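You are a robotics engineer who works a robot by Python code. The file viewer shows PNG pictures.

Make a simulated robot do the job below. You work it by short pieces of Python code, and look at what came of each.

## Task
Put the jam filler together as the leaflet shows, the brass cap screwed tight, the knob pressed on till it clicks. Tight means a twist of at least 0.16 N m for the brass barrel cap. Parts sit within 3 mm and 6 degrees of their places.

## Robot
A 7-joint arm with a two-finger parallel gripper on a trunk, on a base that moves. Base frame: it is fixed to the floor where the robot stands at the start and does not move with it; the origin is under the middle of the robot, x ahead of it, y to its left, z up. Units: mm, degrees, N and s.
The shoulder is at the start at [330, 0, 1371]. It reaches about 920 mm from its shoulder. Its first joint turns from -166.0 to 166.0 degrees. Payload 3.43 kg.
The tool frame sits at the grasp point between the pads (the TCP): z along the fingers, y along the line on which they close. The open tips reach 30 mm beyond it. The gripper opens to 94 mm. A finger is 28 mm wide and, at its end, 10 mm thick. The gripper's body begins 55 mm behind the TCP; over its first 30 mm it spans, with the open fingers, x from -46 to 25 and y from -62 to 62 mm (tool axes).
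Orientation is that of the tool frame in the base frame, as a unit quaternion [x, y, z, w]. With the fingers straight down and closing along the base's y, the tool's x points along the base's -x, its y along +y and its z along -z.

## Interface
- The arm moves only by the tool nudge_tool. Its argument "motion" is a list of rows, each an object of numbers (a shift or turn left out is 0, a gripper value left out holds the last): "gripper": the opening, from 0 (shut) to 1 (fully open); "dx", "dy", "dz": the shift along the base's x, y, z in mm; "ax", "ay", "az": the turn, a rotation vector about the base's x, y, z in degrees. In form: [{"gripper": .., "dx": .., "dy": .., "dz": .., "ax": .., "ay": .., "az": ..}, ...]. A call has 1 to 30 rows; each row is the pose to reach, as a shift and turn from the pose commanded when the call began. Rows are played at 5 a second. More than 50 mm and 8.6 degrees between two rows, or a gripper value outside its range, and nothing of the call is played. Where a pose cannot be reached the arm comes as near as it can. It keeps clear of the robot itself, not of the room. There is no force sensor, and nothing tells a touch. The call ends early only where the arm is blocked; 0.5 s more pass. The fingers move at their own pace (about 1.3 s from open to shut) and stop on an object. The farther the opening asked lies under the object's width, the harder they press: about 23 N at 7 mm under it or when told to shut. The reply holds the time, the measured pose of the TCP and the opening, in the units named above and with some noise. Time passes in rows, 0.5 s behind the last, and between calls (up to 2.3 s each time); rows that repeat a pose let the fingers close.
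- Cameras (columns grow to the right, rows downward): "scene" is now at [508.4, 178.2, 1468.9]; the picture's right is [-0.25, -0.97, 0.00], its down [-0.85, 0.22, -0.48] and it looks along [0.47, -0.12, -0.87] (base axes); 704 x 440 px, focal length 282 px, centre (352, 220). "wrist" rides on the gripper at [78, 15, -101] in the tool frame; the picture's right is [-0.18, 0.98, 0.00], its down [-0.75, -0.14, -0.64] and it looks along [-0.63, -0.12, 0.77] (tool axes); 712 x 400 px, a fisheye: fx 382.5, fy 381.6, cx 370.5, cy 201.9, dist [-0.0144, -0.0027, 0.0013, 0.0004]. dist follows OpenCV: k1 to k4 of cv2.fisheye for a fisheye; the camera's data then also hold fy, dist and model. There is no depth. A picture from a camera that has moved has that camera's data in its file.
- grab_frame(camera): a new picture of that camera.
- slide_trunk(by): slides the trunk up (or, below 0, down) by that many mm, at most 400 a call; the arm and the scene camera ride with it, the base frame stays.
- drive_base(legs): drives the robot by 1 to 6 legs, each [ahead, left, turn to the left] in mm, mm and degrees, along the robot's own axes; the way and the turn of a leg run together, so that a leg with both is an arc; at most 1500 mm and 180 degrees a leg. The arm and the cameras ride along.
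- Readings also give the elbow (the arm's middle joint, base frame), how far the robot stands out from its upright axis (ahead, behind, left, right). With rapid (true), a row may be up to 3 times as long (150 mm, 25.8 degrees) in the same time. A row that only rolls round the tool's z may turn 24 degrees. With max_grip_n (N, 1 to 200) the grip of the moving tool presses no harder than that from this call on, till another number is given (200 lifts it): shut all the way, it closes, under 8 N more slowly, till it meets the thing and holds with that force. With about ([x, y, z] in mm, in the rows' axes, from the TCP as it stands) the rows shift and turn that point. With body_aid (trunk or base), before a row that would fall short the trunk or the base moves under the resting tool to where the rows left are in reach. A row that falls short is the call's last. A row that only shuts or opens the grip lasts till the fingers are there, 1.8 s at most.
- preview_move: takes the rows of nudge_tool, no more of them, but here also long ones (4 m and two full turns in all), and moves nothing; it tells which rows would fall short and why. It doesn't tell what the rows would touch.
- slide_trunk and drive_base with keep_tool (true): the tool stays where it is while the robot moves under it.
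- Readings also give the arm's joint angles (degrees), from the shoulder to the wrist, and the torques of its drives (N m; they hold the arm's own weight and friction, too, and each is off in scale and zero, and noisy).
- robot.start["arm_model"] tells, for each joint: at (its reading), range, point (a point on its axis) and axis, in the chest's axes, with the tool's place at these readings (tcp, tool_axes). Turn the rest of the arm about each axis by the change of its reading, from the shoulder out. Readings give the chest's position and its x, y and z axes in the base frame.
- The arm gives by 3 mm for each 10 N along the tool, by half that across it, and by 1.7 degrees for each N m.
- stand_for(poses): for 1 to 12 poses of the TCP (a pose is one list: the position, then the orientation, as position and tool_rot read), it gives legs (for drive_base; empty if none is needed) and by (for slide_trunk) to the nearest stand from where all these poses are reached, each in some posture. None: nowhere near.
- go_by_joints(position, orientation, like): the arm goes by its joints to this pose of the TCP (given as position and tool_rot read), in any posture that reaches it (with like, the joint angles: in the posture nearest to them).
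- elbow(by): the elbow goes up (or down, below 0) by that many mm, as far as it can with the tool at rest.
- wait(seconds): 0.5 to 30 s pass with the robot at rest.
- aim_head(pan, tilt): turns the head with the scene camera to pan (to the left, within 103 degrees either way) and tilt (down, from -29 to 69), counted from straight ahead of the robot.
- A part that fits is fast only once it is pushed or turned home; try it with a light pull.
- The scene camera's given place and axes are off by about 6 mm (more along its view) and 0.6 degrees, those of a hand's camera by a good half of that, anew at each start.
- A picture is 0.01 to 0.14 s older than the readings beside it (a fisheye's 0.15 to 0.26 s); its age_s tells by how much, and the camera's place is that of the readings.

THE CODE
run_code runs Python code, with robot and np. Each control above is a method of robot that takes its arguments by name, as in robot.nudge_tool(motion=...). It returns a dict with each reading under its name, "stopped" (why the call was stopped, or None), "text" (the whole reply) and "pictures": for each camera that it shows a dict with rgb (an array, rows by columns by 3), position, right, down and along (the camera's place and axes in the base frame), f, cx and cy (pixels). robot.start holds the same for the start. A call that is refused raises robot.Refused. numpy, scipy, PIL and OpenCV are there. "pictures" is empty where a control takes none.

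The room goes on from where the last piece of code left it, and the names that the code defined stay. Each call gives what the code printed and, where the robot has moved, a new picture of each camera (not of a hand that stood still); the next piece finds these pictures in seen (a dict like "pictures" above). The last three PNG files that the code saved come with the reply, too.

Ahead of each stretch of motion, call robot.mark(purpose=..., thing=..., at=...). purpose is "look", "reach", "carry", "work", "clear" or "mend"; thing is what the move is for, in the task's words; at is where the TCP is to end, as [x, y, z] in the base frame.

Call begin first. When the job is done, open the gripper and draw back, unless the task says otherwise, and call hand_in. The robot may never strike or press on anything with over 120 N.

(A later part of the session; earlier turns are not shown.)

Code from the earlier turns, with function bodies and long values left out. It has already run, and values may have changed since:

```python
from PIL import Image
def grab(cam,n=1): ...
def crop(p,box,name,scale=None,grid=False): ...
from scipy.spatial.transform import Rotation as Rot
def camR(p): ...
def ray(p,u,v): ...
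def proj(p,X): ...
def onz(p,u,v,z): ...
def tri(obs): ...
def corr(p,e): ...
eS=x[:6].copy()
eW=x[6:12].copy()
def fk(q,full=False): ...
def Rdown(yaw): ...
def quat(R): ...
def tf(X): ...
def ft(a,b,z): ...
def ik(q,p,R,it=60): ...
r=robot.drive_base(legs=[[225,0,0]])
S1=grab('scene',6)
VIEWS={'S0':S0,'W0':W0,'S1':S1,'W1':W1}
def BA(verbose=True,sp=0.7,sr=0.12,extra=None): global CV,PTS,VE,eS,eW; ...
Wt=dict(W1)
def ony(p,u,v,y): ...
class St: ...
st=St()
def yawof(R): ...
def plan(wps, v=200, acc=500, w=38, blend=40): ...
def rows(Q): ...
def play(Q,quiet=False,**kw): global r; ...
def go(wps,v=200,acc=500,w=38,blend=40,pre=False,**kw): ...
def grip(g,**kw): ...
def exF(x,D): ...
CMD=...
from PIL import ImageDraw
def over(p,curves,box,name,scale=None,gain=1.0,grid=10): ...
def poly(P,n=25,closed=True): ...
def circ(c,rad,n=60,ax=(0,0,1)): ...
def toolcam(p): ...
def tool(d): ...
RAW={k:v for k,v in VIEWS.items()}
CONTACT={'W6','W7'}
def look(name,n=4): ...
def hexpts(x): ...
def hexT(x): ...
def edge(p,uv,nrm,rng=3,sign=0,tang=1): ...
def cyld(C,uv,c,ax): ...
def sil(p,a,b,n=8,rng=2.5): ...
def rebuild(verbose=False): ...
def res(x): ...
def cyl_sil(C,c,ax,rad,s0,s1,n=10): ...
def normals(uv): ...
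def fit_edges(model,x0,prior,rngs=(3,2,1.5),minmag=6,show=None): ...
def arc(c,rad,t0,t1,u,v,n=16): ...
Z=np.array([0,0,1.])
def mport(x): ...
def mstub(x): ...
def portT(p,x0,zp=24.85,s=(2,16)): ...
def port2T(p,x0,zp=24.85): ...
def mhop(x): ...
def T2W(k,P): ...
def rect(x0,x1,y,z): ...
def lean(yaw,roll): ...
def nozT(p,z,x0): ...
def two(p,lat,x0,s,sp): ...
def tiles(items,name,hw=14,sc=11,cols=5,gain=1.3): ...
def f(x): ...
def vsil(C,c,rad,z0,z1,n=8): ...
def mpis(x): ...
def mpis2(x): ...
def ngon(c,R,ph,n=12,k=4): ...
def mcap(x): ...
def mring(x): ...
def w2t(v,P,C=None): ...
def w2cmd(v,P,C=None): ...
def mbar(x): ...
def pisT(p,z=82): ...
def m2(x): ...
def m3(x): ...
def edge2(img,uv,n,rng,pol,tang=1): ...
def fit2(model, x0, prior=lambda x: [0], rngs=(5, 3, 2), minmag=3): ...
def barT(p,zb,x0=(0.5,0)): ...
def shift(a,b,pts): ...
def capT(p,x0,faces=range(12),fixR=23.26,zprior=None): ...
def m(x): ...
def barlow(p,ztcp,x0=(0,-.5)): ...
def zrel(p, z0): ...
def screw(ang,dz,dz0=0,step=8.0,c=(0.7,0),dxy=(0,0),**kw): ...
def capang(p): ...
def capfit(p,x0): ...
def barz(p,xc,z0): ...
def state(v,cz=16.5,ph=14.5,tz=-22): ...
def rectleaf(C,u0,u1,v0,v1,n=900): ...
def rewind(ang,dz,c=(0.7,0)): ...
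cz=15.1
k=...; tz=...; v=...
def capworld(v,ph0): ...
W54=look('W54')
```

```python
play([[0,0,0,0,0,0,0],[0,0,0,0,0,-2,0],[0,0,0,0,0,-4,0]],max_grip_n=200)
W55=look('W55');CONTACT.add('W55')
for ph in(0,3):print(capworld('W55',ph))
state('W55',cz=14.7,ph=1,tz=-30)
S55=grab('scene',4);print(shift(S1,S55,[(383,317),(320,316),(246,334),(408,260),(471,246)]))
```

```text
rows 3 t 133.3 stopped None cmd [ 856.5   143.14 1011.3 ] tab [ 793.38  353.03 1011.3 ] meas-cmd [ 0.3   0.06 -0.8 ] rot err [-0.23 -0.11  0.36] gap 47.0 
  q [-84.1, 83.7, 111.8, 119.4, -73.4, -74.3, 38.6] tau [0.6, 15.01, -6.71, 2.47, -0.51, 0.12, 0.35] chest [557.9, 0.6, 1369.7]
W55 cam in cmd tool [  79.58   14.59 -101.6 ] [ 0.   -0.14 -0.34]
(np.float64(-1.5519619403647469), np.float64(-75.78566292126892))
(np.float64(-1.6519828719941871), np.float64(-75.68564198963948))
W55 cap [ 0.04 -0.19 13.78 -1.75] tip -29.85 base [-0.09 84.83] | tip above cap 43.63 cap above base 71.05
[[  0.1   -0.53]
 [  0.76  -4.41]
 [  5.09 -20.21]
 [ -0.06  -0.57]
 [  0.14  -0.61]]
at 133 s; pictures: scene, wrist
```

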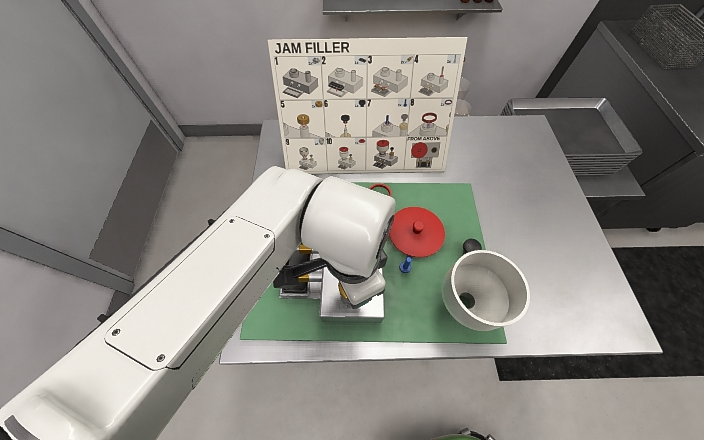

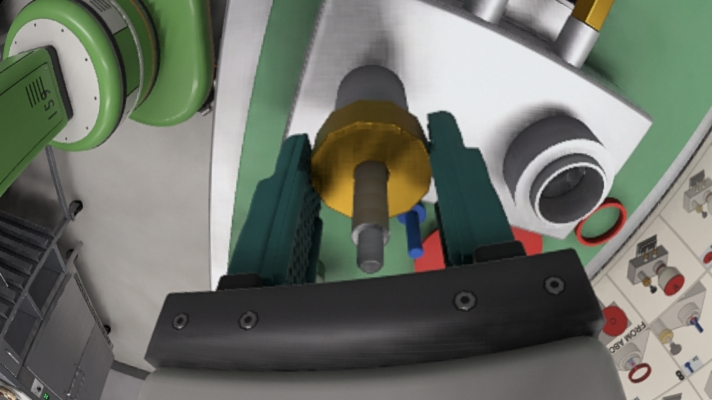

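```python
print(st.p, yawof(st.R), st.g)
print(list(VIEWS.keys()))
import os
print(os.getcwd(), sorted(os.listdir('.'))[:200])
```

```text
[ 856.5   143.14 1011.3 ] -77.69999999999997 0.0
['S0', 'W0', 'S1', 'W1', 'W2', 'W3', 'W4', 'W5', 'W6', 'W7', 'W8', 'W9', 'W10', 'W11', 'W12', 'W13', 'W14', 'W15', 'W16', 'W17', 'W18', 'W19', 'W20', 'W21', 'W22', 'W23', 'W24', 'W25', 'W26', 'W27', 'W28', 'W29', 'W30', 'W31', 'W32', 'W33', 'W34', 'W35', 'W36', 'W37', 'W38', 'W39', 'W40', 'W41', 'W42', 'W43', 'W44', 'W45', 'W46', 'W47', 'W48', 'W49', 'W50', 'W51', 'W52', 'W53', 'W54', 'W55']
/workdir/runs/start0 ['.link', '.mark', '.new', '.shown', 'a.png', 'b.png', 'c.png', 'now.json', 'pics', 'printed.txt']
at 133 s; pictures: none, as the robot has not moved
```

```python
Sn=grab('scene',6)
Image.fromarray(Sn['rgb']).resize((1408,880),Image.BICUBIC).save('a.png')
def sheet(names,name,cols=2,sc=1):
    ims=[Image.fromarray(RAW[n]['rgb']) for n in names]
    w,h=ims[0].size
    o=Image.new('RGB',(w*cols,h*((len(ims)-1)//cols+1)))
    for i,(n,im) in enumerate(zip(names,ims)):
        ImageDraw.Draw(im).text((5,5),n,fill=(255,255,0)); o.paste(im,(w*(i%cols),h*(i//cols)))
    o.save(name)
sheet(['W19','W20','W27','W28','W29','W30','W38','W39'],'b.png')
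```

```text
at 133 s; pictures: a.png, b.png
```

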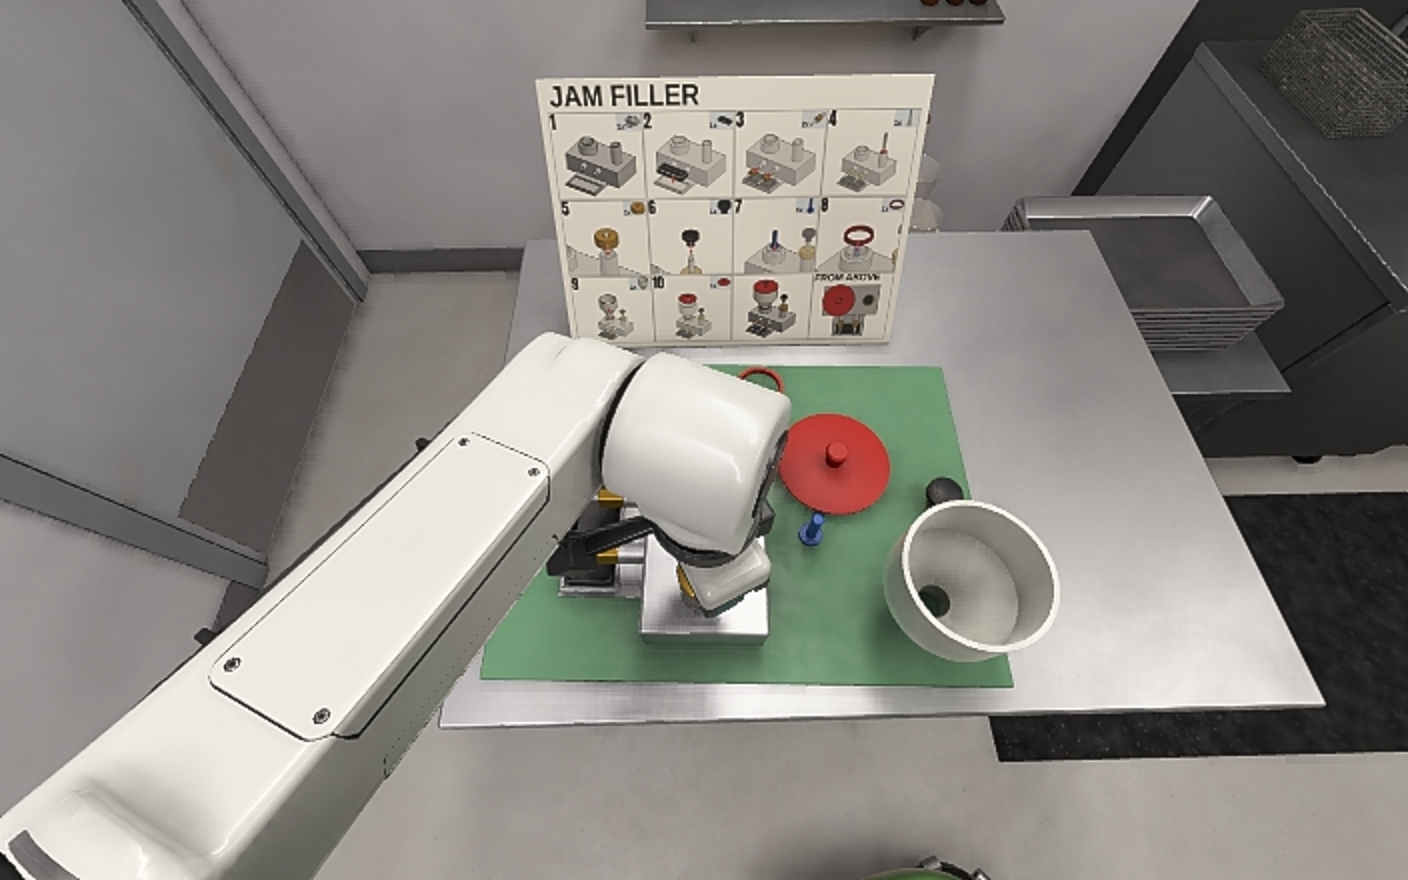

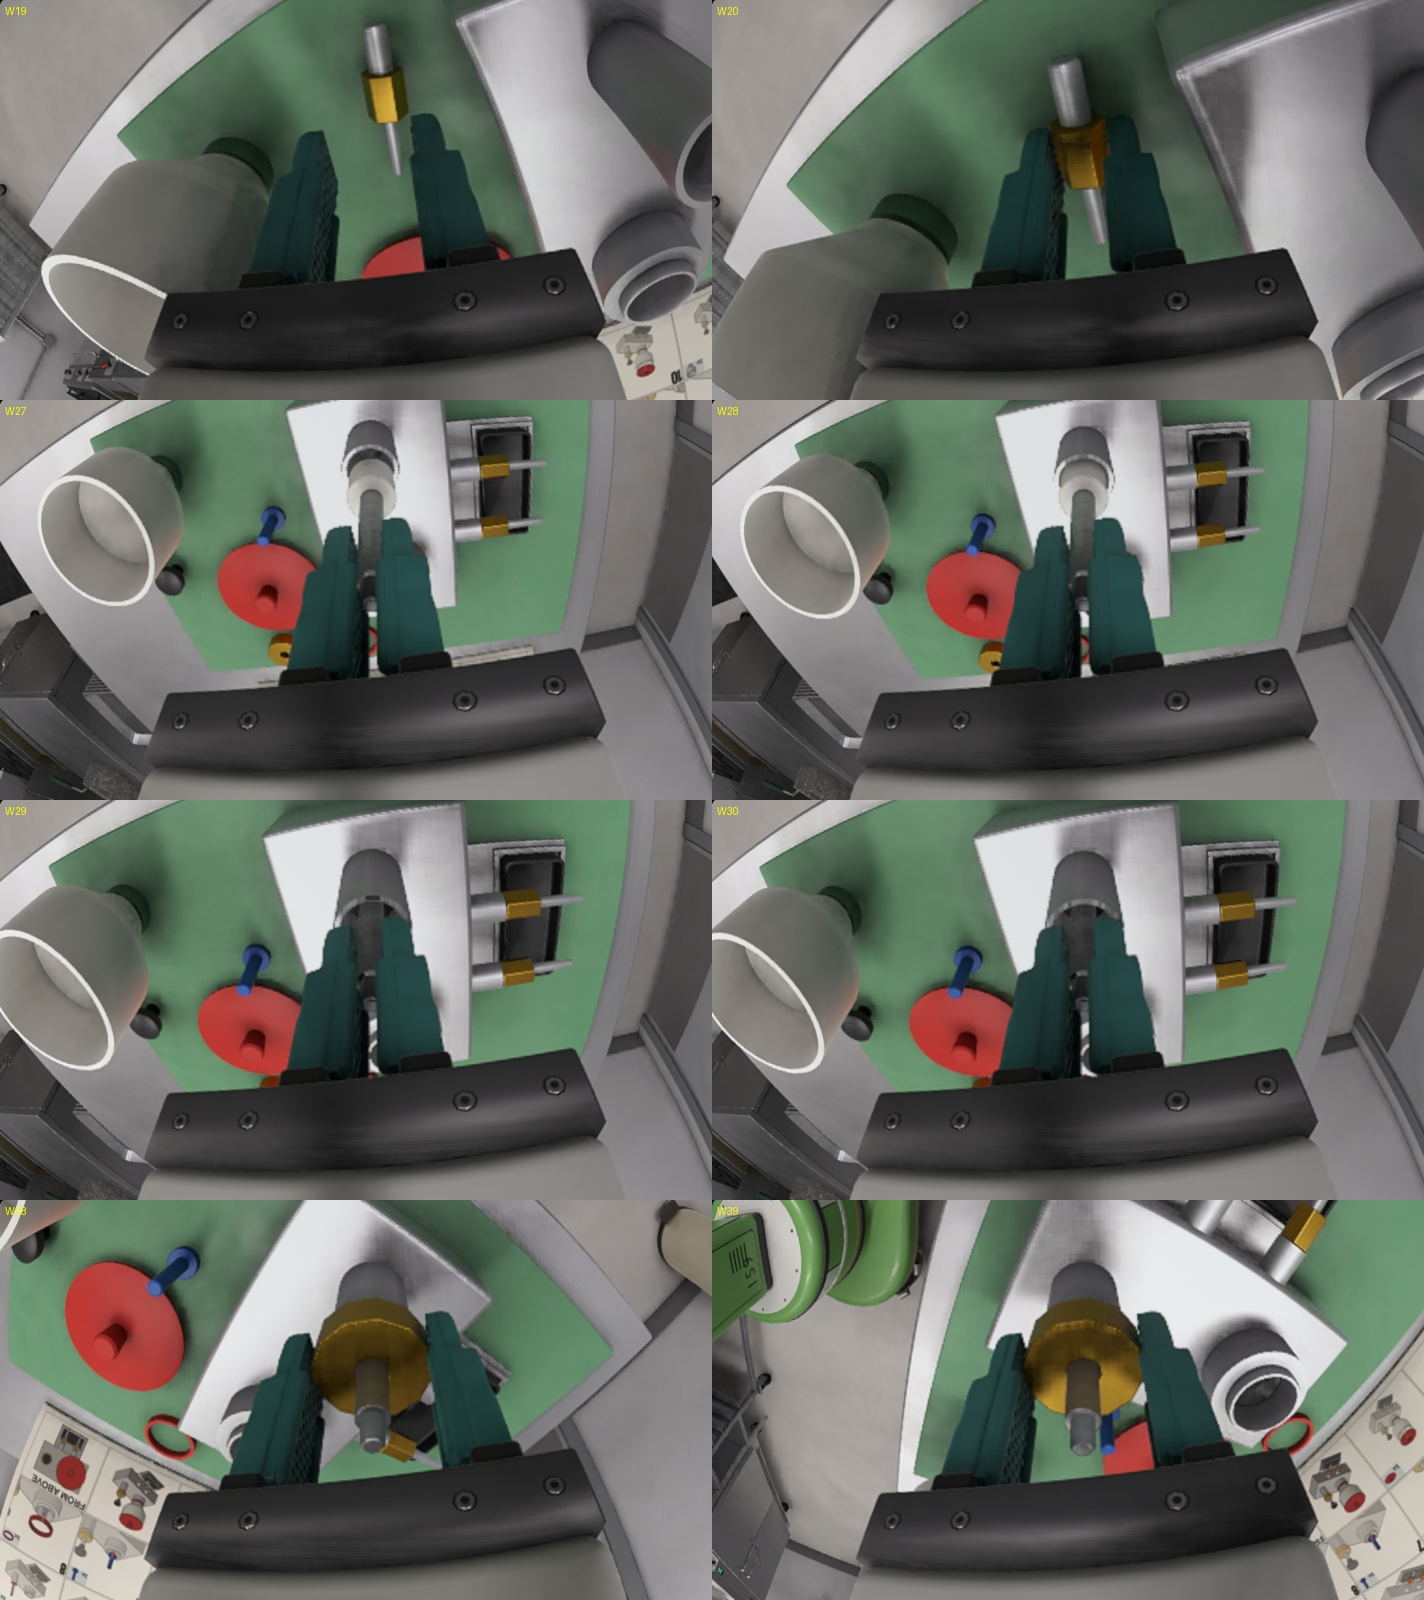

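```python
Sn=grab('scene',12)
crop(Sn,(270,92,465,178),'a.png',8)
kp=ft(906.5,93,885)
items=[]
for v in VIEWS:
    C=CV[v] if v in CV else corr(VIEWS[v],eW if v[0]=='W' else eS)
    uv=proj(C,kp)
    d=np.linalg.norm(C['position']-kp); dirv=(kp-C['position'])/d
    if 15<uv[0]<C['rgb'].shape[1]-15 and 15<uv[1]<C['rgb'].shape[0]-15 and dirv@C['along']>0.3:
        print(v,uv.round(0),round(d),round(np.degrees(np.arccos(-dirv[2]))))
        items.append((C,v,uv))
tiles(items[:25],'b.png',hw=26,sc=6,cols=5,gain=1.6)
```

```text
S0 [430. 169.] 765 41
W0 [115. 209.] 786 54
S1 [470. 248.] 675 32
W1 [ 56. 110.] 726 51
W2 [ 93. 130.] 548 48
W8 [ 50. 316.] 556 73
W9 [ 30. 347.] 544 78
W19 [292. 296.] 326 58
W20 [280. 355.] 302 67
W27 [170. 180.] 470 46
W28 [167. 188.] 461 47
W29 [147. 221.] 425 53
W30 [147. 223.] 423 53
W38 [32. 47.] 368 50
W39 [368. 316.] 438 58
W42 [25. 17.] 358 50
W43 [235. 294.] 427 57
W44 [557. 272.] 420 56
W47 [ 58. 141.] 383 53
W48 [450. 313.] 431 58
W52 [114. 218.] 403 55
W53 [359. 322.] 434 58
W54 [384. 322.] 433 58
W55 [402. 321.] 433 58
at 133 s; pictures: a.png, b.png
```

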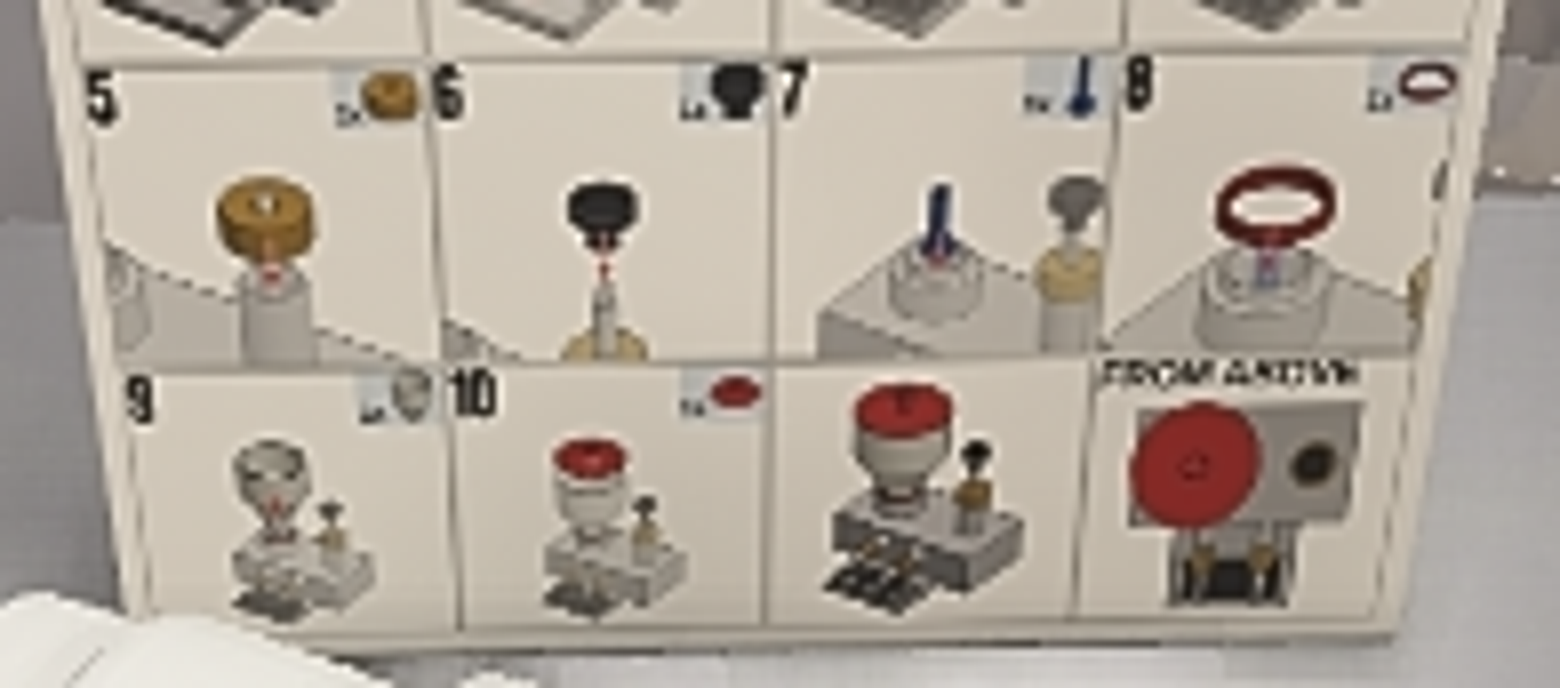

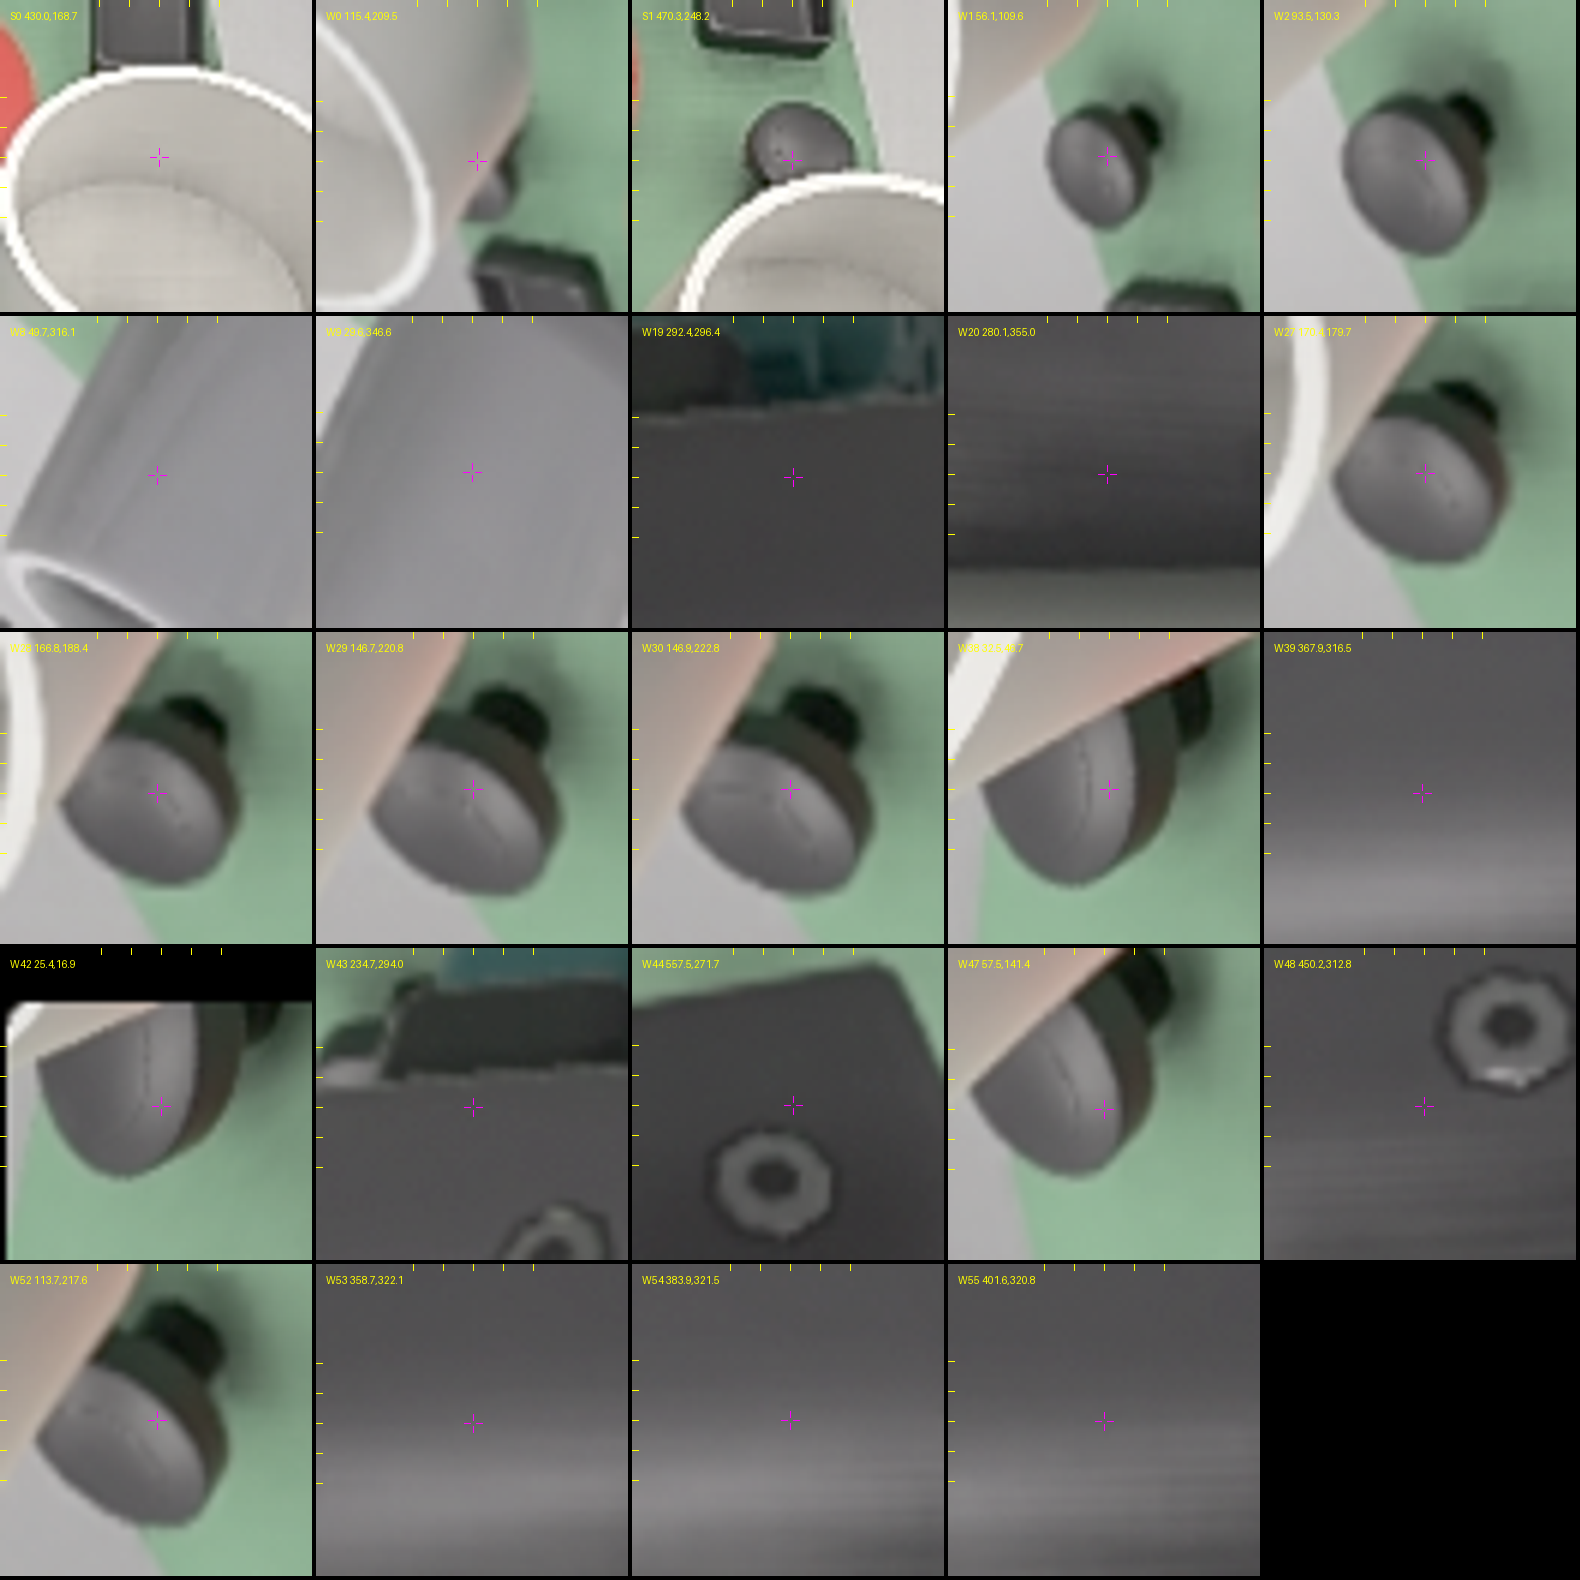

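```python
print([v for v in VIEWS if v not in CV])
def cam(v): return CV[v] if v in CV else corr(VIEWS[v],eW if v[0]=='W' else eS)
def facing(C,c,rad,t0,t1,n=12):
    d=C['position']-np.array(c);d[2]=0;d/=np.linalg.norm(d);return arc(c,rad,t0,t1,d,np.cross(Z,d),n)
KV=['W1','W2','W27','W28','W29','W30','W47','W52']
def kmodel(x):
    a,b,R_,z0,z1,rs=x;out=[]
    for v in KV:
        C=cam(v);c0=ft(a,b,z0);c1=ft(a,b,z1);cb=ft(a,b,866.6)
        out.append((C,facing(C,c1,R_,-20,70),c1,-1))
        out.append((C,facing(C,c0,R_,35,80,6),c0,1,[0,1,0]))
        out.append((C,facing(C,cb,rs,-60,60,8),cb,1,[0,1,0]))
        if v in('W1','W2'):
            out.append((C,facing(C,c0,R_,-80,-35,6),c0,1,[0,1,0]))
            out.append((C,facing(C,c1,R_,-120,-90,6),c1,1,[0,1,0]))
        out.append((C,facing(C,c1,R_,90,125,6),c1,1,[0,1,0]))
    return out
xk,rr=fit2(kmodel,[906.5,93,18,883,891,8],rngs=(3,2,1.5))
print(xk,rr)
def multi(items,name,hw=26,sc=8,cols=4,gain=1.6):
    T=[]
    for C,curves,cen in items:
        u,v=proj(C,cen).round().astype(int);over(C,curves,(u-hw,v-hw,u+hw,v+hw),'/tmp/t.png',sc,gain);T.append(Image.open('/tmp/t.png').copy())
    w=2*hw*sc+4;o=Image.new('RGB',(w*min(cols,len(T)),w*((len(T)-1)//cols+1)))
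    for i,t in enumerate(T):o.paste(t,(w*(i%cols),w*(i//cols)))
    o.save(name)
a_,b_,R_,z0,z1,rs=xk
multi([(cam(v),[circ(ft(a_,b_,z1),R_,30),circ(ft(a_,b_,z0),R_,30),circ(ft(a_,b_,866.6),rs,16)],ft(a_,b_,882)) for v in KV],'a.png',sc=7)
```

```text
['W11', 'W12', 'W13', 'W14', 'W15', 'W16', 'W17', 'W20', 'W22', 'W23', 'W24', 'W26', 'W27', 'W28', 'W29', 'W30', 'W31', 'W32', 'W33', 'W34', 'W35', 'W36', 'W37', 'W38', 'W39', 'W40', 'W41', 'W42', 'W43', 'W44', 'W45', 'W46', 'W47', 'W48', 'W49', 'W50', 'W51', 'W52', 'W53', 'W54', 'W55']
[908.1   91.25  18.1  882.78 892.21  10.36] [(12, 0.35, 0.25), (6, 0.24, 0.05), (8, 0.49, 0.09), (6, 0.18, 0.04), (6, -0.26, 0.09), (6, -0.32, 0.09), (12, 0.27, 0.14), (6, 0.21, 0.19), (8, 0.7, 0.13), (6, 0.33, 0.08), (6, -0.55, 0.07), (6, -0.76, 0.03), (4, -1.39, 0.08), (6, -0.91, 0.94), (8, -0.79, 0.47), (6, 0.6, 0.38), (5, -1.39, 0.25), (3, 0.78, 0.49), (8, -1.01, 0.91), (5, 0.4, 0.57), (10, -0.29, 0.42), (4, -0.27, 0.66), (8, 0.09, 0.47), (3, 0.29, 0.73), (10, -0.04, 0.33), (5, -0.13, 0.81), (7, 0.12, 0.53), (5, 0.28, 0.98), (2, -0.61, 0.55), (2, -0.63, 0.37), (4, -0.87, 0.2), (3, -0.23, 0.36), (8, 0.13, 0.86), (5, -0.36, 1.11), (6, -0.33, 0.82), (5, 0.76, 1.0)]
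at 133 s; pictures: t.png, a.png
```

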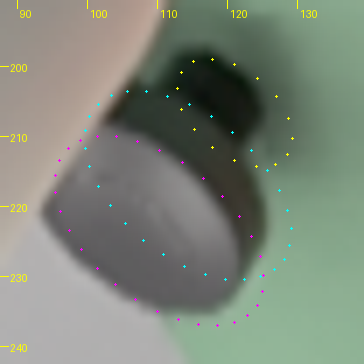

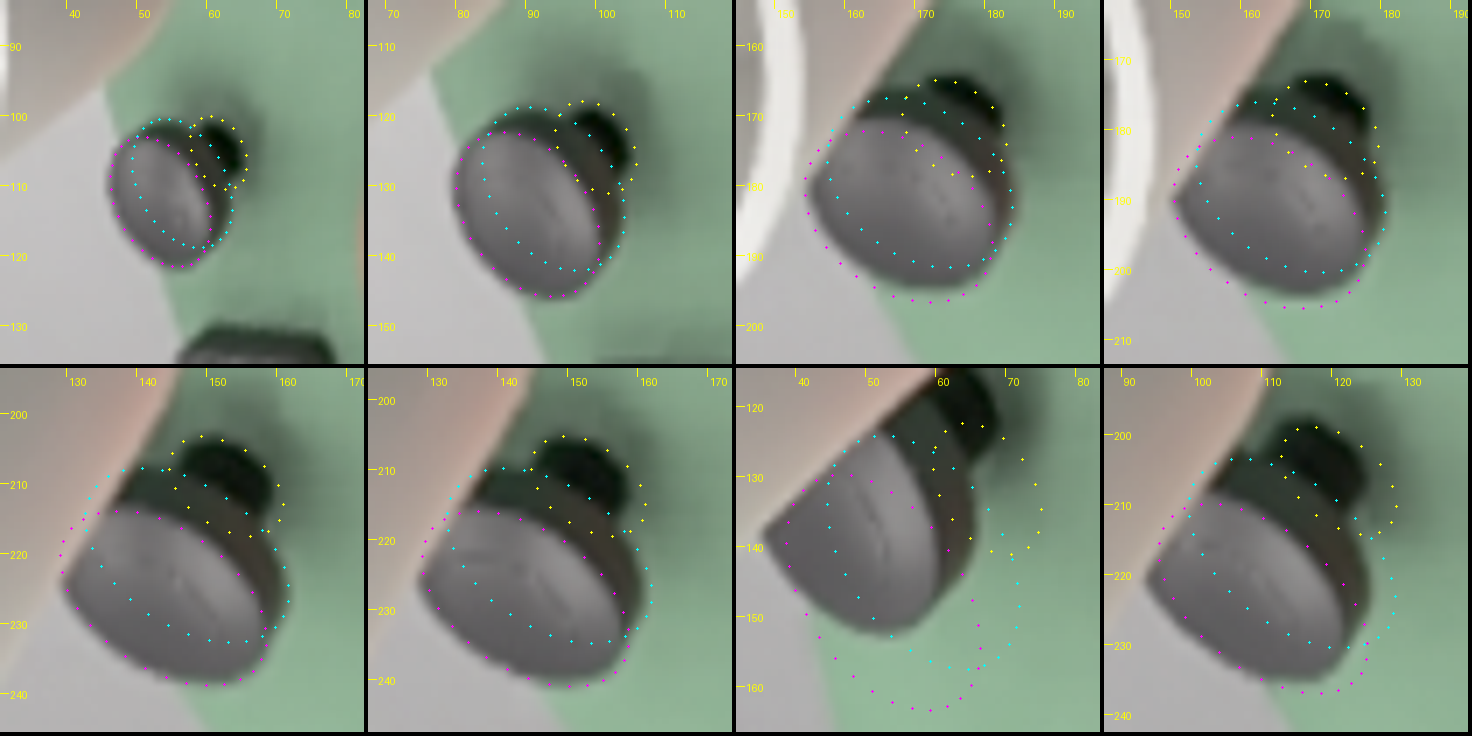

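```python
KV=['W1','W2','W27','W28','W29','W30']
xk,rr=fit2(kmodel,[907.5,91.5,17.5,883,892,8.5],rngs=(2,1.5,1.5));print(xk)
p0=st.p.copy()
kn=ft(xk[0],xk[1],985)
robot.mark(purpose='clear',thing='brass barrel cap',at=[p0[0],p0[1],1090])
grip(58/94)
wps=[(np.r_[p0[:2],1098],None,None),(np.r_[kn[:2],1075],-80,54/94),(kn,-80,54/94)]
go(wps,v=220,blend=[14,60],pre=True)
Q=plan(wps,220,500,38,[14,60]);print(np.array([np.r_[tf(st.p+q[:3]),q[5:]] for q in Q]).round(1))
```

```text
[907.38  92.85  18.18 884.96 893.59   8.57]
rows 1 t 134.4 stopped None cmd [ 856.5   143.14 1011.3 ] tab [ 793.38  353.03 1011.3 ] meas-cmd [ 0.5   0.16 -1.1 ] rot err [-0.23 -0.11 -0.12] gap 57.7 
  q [-84.1, 83.8, 111.9, 119.3, -73.5, -74.2, 39.1] tau [-0.25, 15.5, -6.3, 2.16, -0.78, -0.02, 0.13] chest [557.9, 0.6, 1369.7]
13 every row is in reach
[[ 793.4  353.  1020.     0.     0.6]
 [ 793.4  353.  1046.3    0.     0.6]
 [ 793.4  352.9 1086.4   -0.     0.6]
 [ 807.5  320.8 1095.2   -0.3    0.6]
 [ 824.   283.2 1091.8   -0.6    0.6]
 [ 840.4  245.6 1088.5   -0.9    0.6]
 [ 856.9  208.1 1085.2   -1.3    0.6]
 [ 873.4  170.5 1081.9   -1.6    0.6]
 [ 889.8  133.  1077.6   -1.9    0.6]
 [ 903.9  100.7 1058.3   -2.2    0.6]
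 [ 907.4   92.8 1020.    -2.3    0.6]
 [ 907.4   92.8  993.7   -2.3    0.6]
 [ 907.4   92.8  985.    -2.3    0.6]]
at 134 s; pictures: scene, wrist
```

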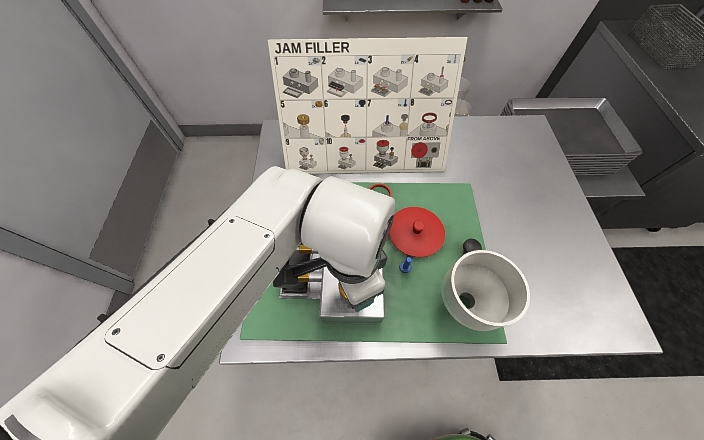

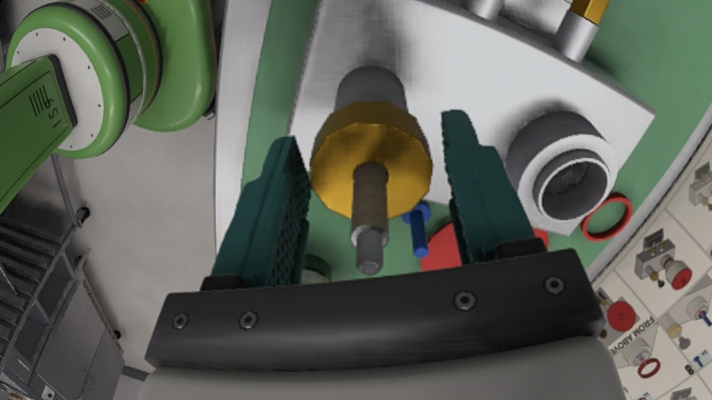

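```python
look('W56',6)
crop(RAW['W56'],(300,90,440,290),'a.png',6,grid=10)
robot.mark(purpose='reach',thing='knob',at=list(ft(xk[0],xk[1],913)))
wps=[(np.r_[p0[:2],1100],None,None),(np.r_[kn[:2],1075],-77.7,54/94),(kn,-77.7,54/94)]
go(wps,v=220,blend=[14,60])
look('W57',6)
crop(RAW['W57'],(280,40,460,200),'b.png',7,grid=10)
```

```text
W56 cam in cmd tool [  78.91   16.28 -101.5 ] [ 0.07 -0.36  0.22]
rows 13 t 137.4 stopped None cmd [ 901.72 -137.3   985.  ] tab [907.38  92.85 985.  ] meas-cmd [ 0.28 -0.   -0.8 ] rot err [ 0.25 -0.05 -0.28] gap 54.9 
  q [-39.1, 67.4, 101.9, 110.7, -64.7, -87.7, 3.5] tau [0.29, 13.59, -6.75, 3.82, -0.76, 0.04, 0.14] chest [558.0, 0.5, 1370.0]
W57 cam in cmd tool [  76.8    16.72 -101.7 ] [0.04 0.11 0.48]
at 137 s; pictures: scene, wrist, a.png, b.png
```

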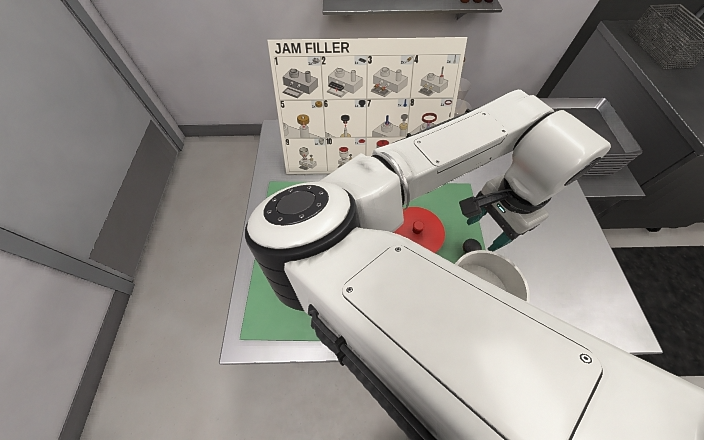

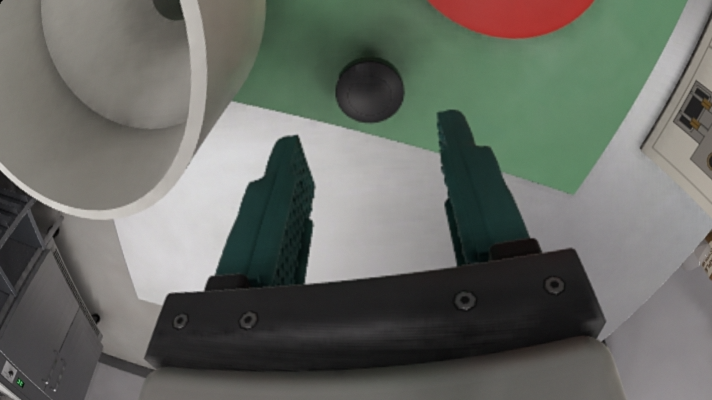

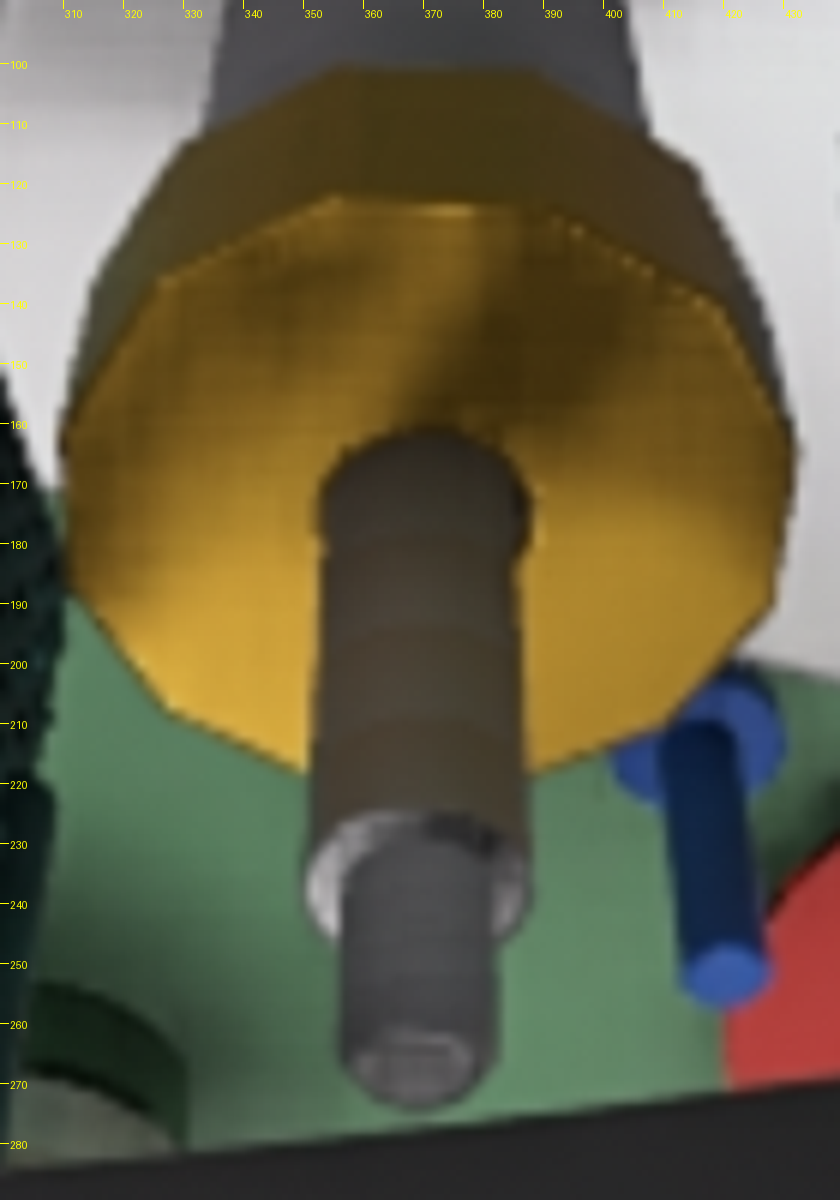

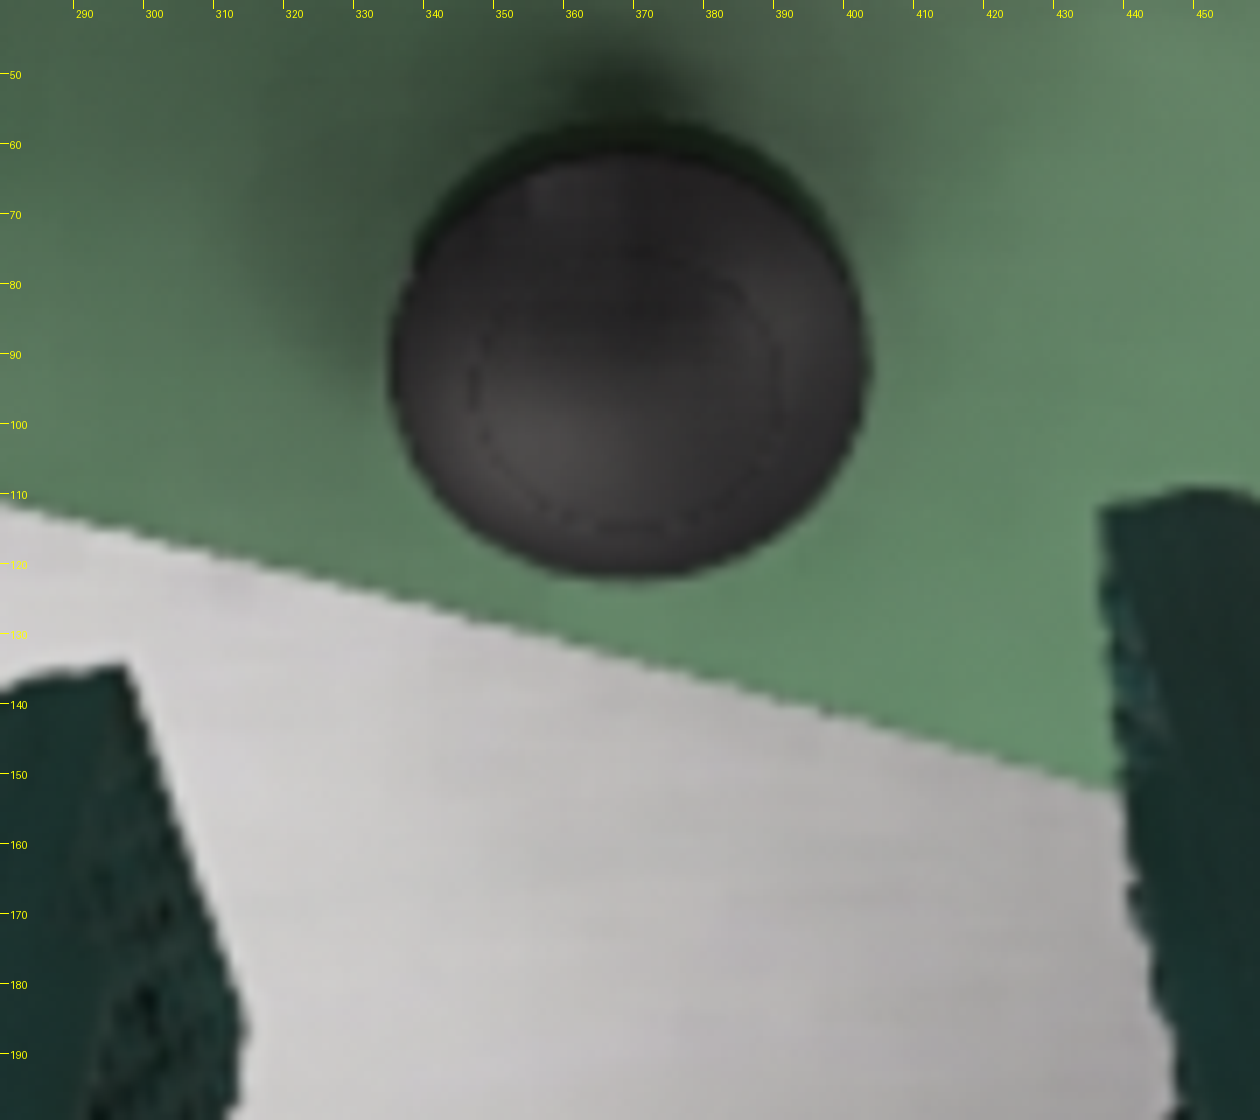

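```python
def multi(items,name,hw=26,sc=8,cols=4,gain=1.6):
    T=[]
    for C,curves,cen in items:
        u,v=proj(C,cen).round().astype(int);over(C,curves,(u-hw,v-hw,u+hw,v+hw),'/tmp/t.bmp',sc,gain);T.append(Image.open('/tmp/t.bmp').copy())
    w=2*hw*sc+4;o=Image.new('RGB',(w*min(cols,len(T)),w*((len(T)-1)//cols+1)))
    for i,t in enumerate(T):o.paste(t,(w*(i%cols),w*(i//cols)))
    o.save(name)
def cmdcam(v):
    q=dict(RAW[v]);CT=corr(Wt,eW);p,R=CMD[v]
    for k in ('f','fy','cx','cy','dist','model'):
        if k in CT:q[k]=CT[k]
    q['position']=p+R@CT['position'];q['right'],q['down'],q['along']=(R@camR(CT)).T;return q
C=cmdcam('W57')
def km2(x):
    a,b,R_,z0,z1,rs=x;c0=ft(a,b,z0);c1=ft(a,b,z1)
    return [(C,facing(C,c1,R_,75,285,30),c1,1,[0,1,0]),(C,facing(C,c0,R_,-55,55,14),c0,1,[0,1,0])]
x1,rr=fit2(km2,xk,prior=lambda x:[(x[3]-884.5)/.3,(x[4]-893.3)/.3,x[5]-8.5],rngs=(4,2,1.5));print(x1,rr)
x2,rr=fit2(lambda x:km2(x)*2+kmodel(x),x1,rngs=(2,1.5));print(x2,rr[:2])
print('knob in tool',st.R.T@(ft(x1[0],x1[1],x1[4])-st.p))
# hopper rim
HV=['W27','W28','W29','W30']
def hm(x):
    a,b,z,Ro,Ri=x;c=ft(a,b,z);out=[]
    for v in HV:
        Cv=cam(v);out+=[(Cv,circ(c,Ro,40),c,-1),(Cv,circ(c,Ri,40),c,1)]
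    cr=np.array([np.cos(np.radians(-20)),np.sin(np.radians(-20)),0])
    out+=[(C,arc(c,Ro,-75,70,cr,np.cross(Z,cr),20),c,-1),(C,arc(c,Ri,-75,70,cr,np.cross(Z,cr),20),c,1)]
    return out
xh,rr=fit2(hm,[791,128,1000,62,58.5],rngs=(6,3,2));print(xh,rr)
c=ft(*xh[:3]);print('hopper in tool',st.R.T@(c-st.p))
over(C,[circ(c,xh[3],90),circ(c,xh[4],90),circ(ft(x1[0],x1[1],x1[4]),x1[2],40),circ(ft(x1[0],x1[1],x1[3]),x1[2],40)],(0,0,480,260),'a.png',3)
```

```text
[906.52  91.93  18.85 884.73 893.06   8.5 ] [(30, -0.0, 0.21), (14, 0.04, 0.24)]
[906.46  92.41  18.83 886.23 893.86   8.85] [(30, -0.02, 0.2), (14, 0.05, 0.26)]
knob in tool [-0.43 -1.18 91.94]
[ 790.68  129.7  1001.43   62.02   57.4 ] [(40, 0.29, 0.44), (40, 0.3, 0.39), (40, 0.19, 0.61), (40, 0.25, 0.65), (30, -0.4, 0.49), (30, -0.25, 0.37), (29, 0.93, 1.5), (23, -0.37, 1.31), (6, -0.76, 1.43), (7, -1.41, 1.57)]
hopper in tool [ 85.51 -87.55 -16.43]
at 137 s; pictures: a.png
```

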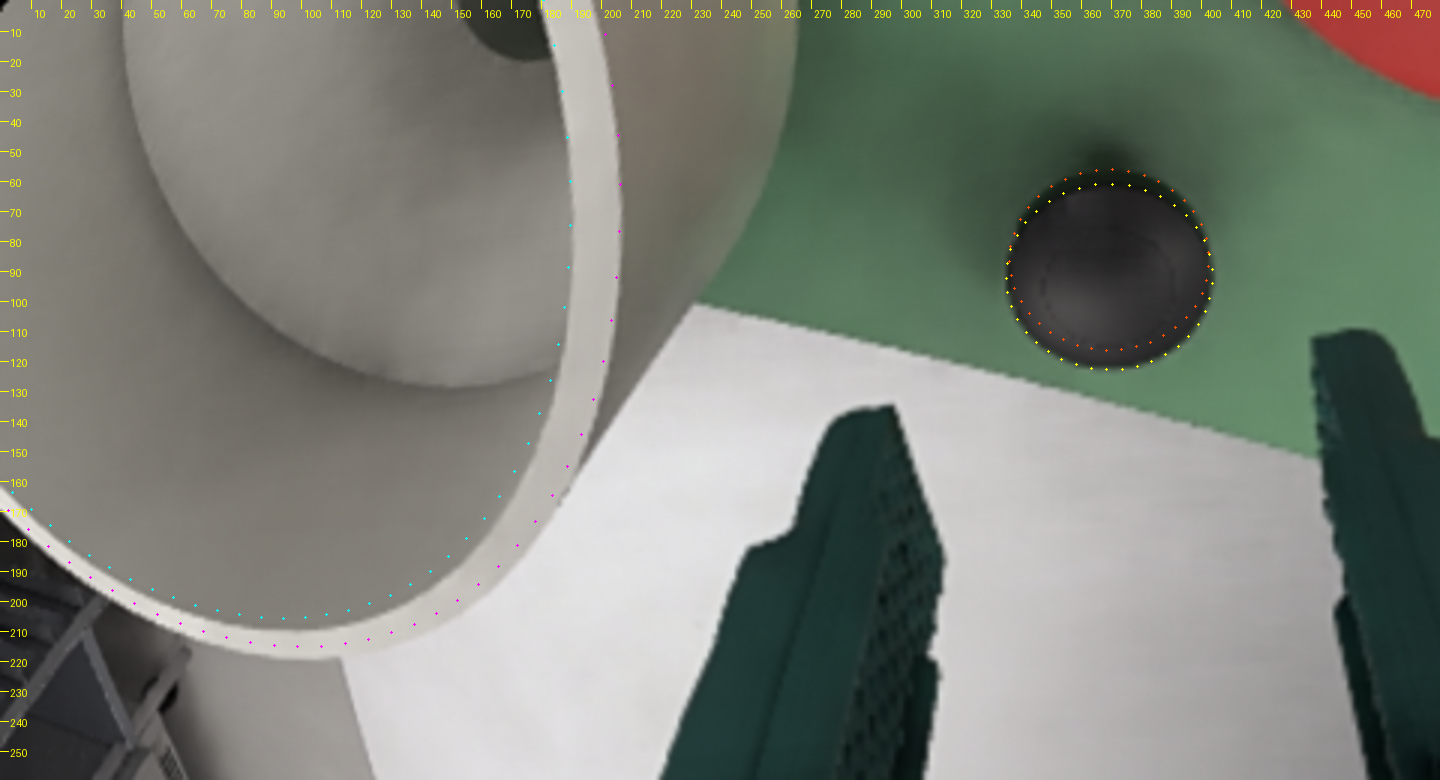

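```python
kb=ft(x1[0],x1[1],913)
kb=kb-st.R@np.array([-0.3,0,0])
robot.mark(purpose='reach',thing='knob',at=list(kb))
go([(kb,None,46/94)],v=110,acc=300)
look('W58',4)
C=cmdcam('W58')
x3,rr=fit2(km2,x1,prior=lambda x:[(x[3]-884.7)/.3,(x[4]-893.1)/.3,x[5]-8.5],rngs=(4,2,1.5));print(x3,rr)
print('knob in tool',st.R.T@(ft(x3[0],x3[1],x3[4])-st.p))
over(C,[circ(ft(x3[0],x3[1],x3[4]),x3[2],40),circ(ft(x3[0],x3[1],x3[3]),x3[2],40),circ(ft(x3[0],x3[1],866.6),8.5,20)],(270,90,470,250),'a.png',7,gain=1.6)
```

```text
rows 6 t 139.6 stopped None cmd [ 900.6  -137.68  913.  ] tab [906.39  92.2  913.  ] meas-cmd [ 1.2  -1.22 -1.  ] rot err [ 0.23  0.11 -0.37] gap 45.9 
  q [-39.2, 62.3, 108.0, 103.8, -58.5, -81.3, 6.6] tau [0.31, 12.97, -6.79, 3.95, -0.73, 0.06, 0.1] chest [558.8, 0.2, 1371.2]
W58 cam in cmd tool [  78.42   17.2  -101.3 ] [-0.03  0.19  0.5 ]
[906.97  89.85  19.19 884.81 892.98   8.5 ] [(30, -0.0, 0.18), (12, 0.11, 0.23)]
knob in tool [-2.36 -0.54 20.02]
at 140 s; pictures: scene, wrist, a.png
```

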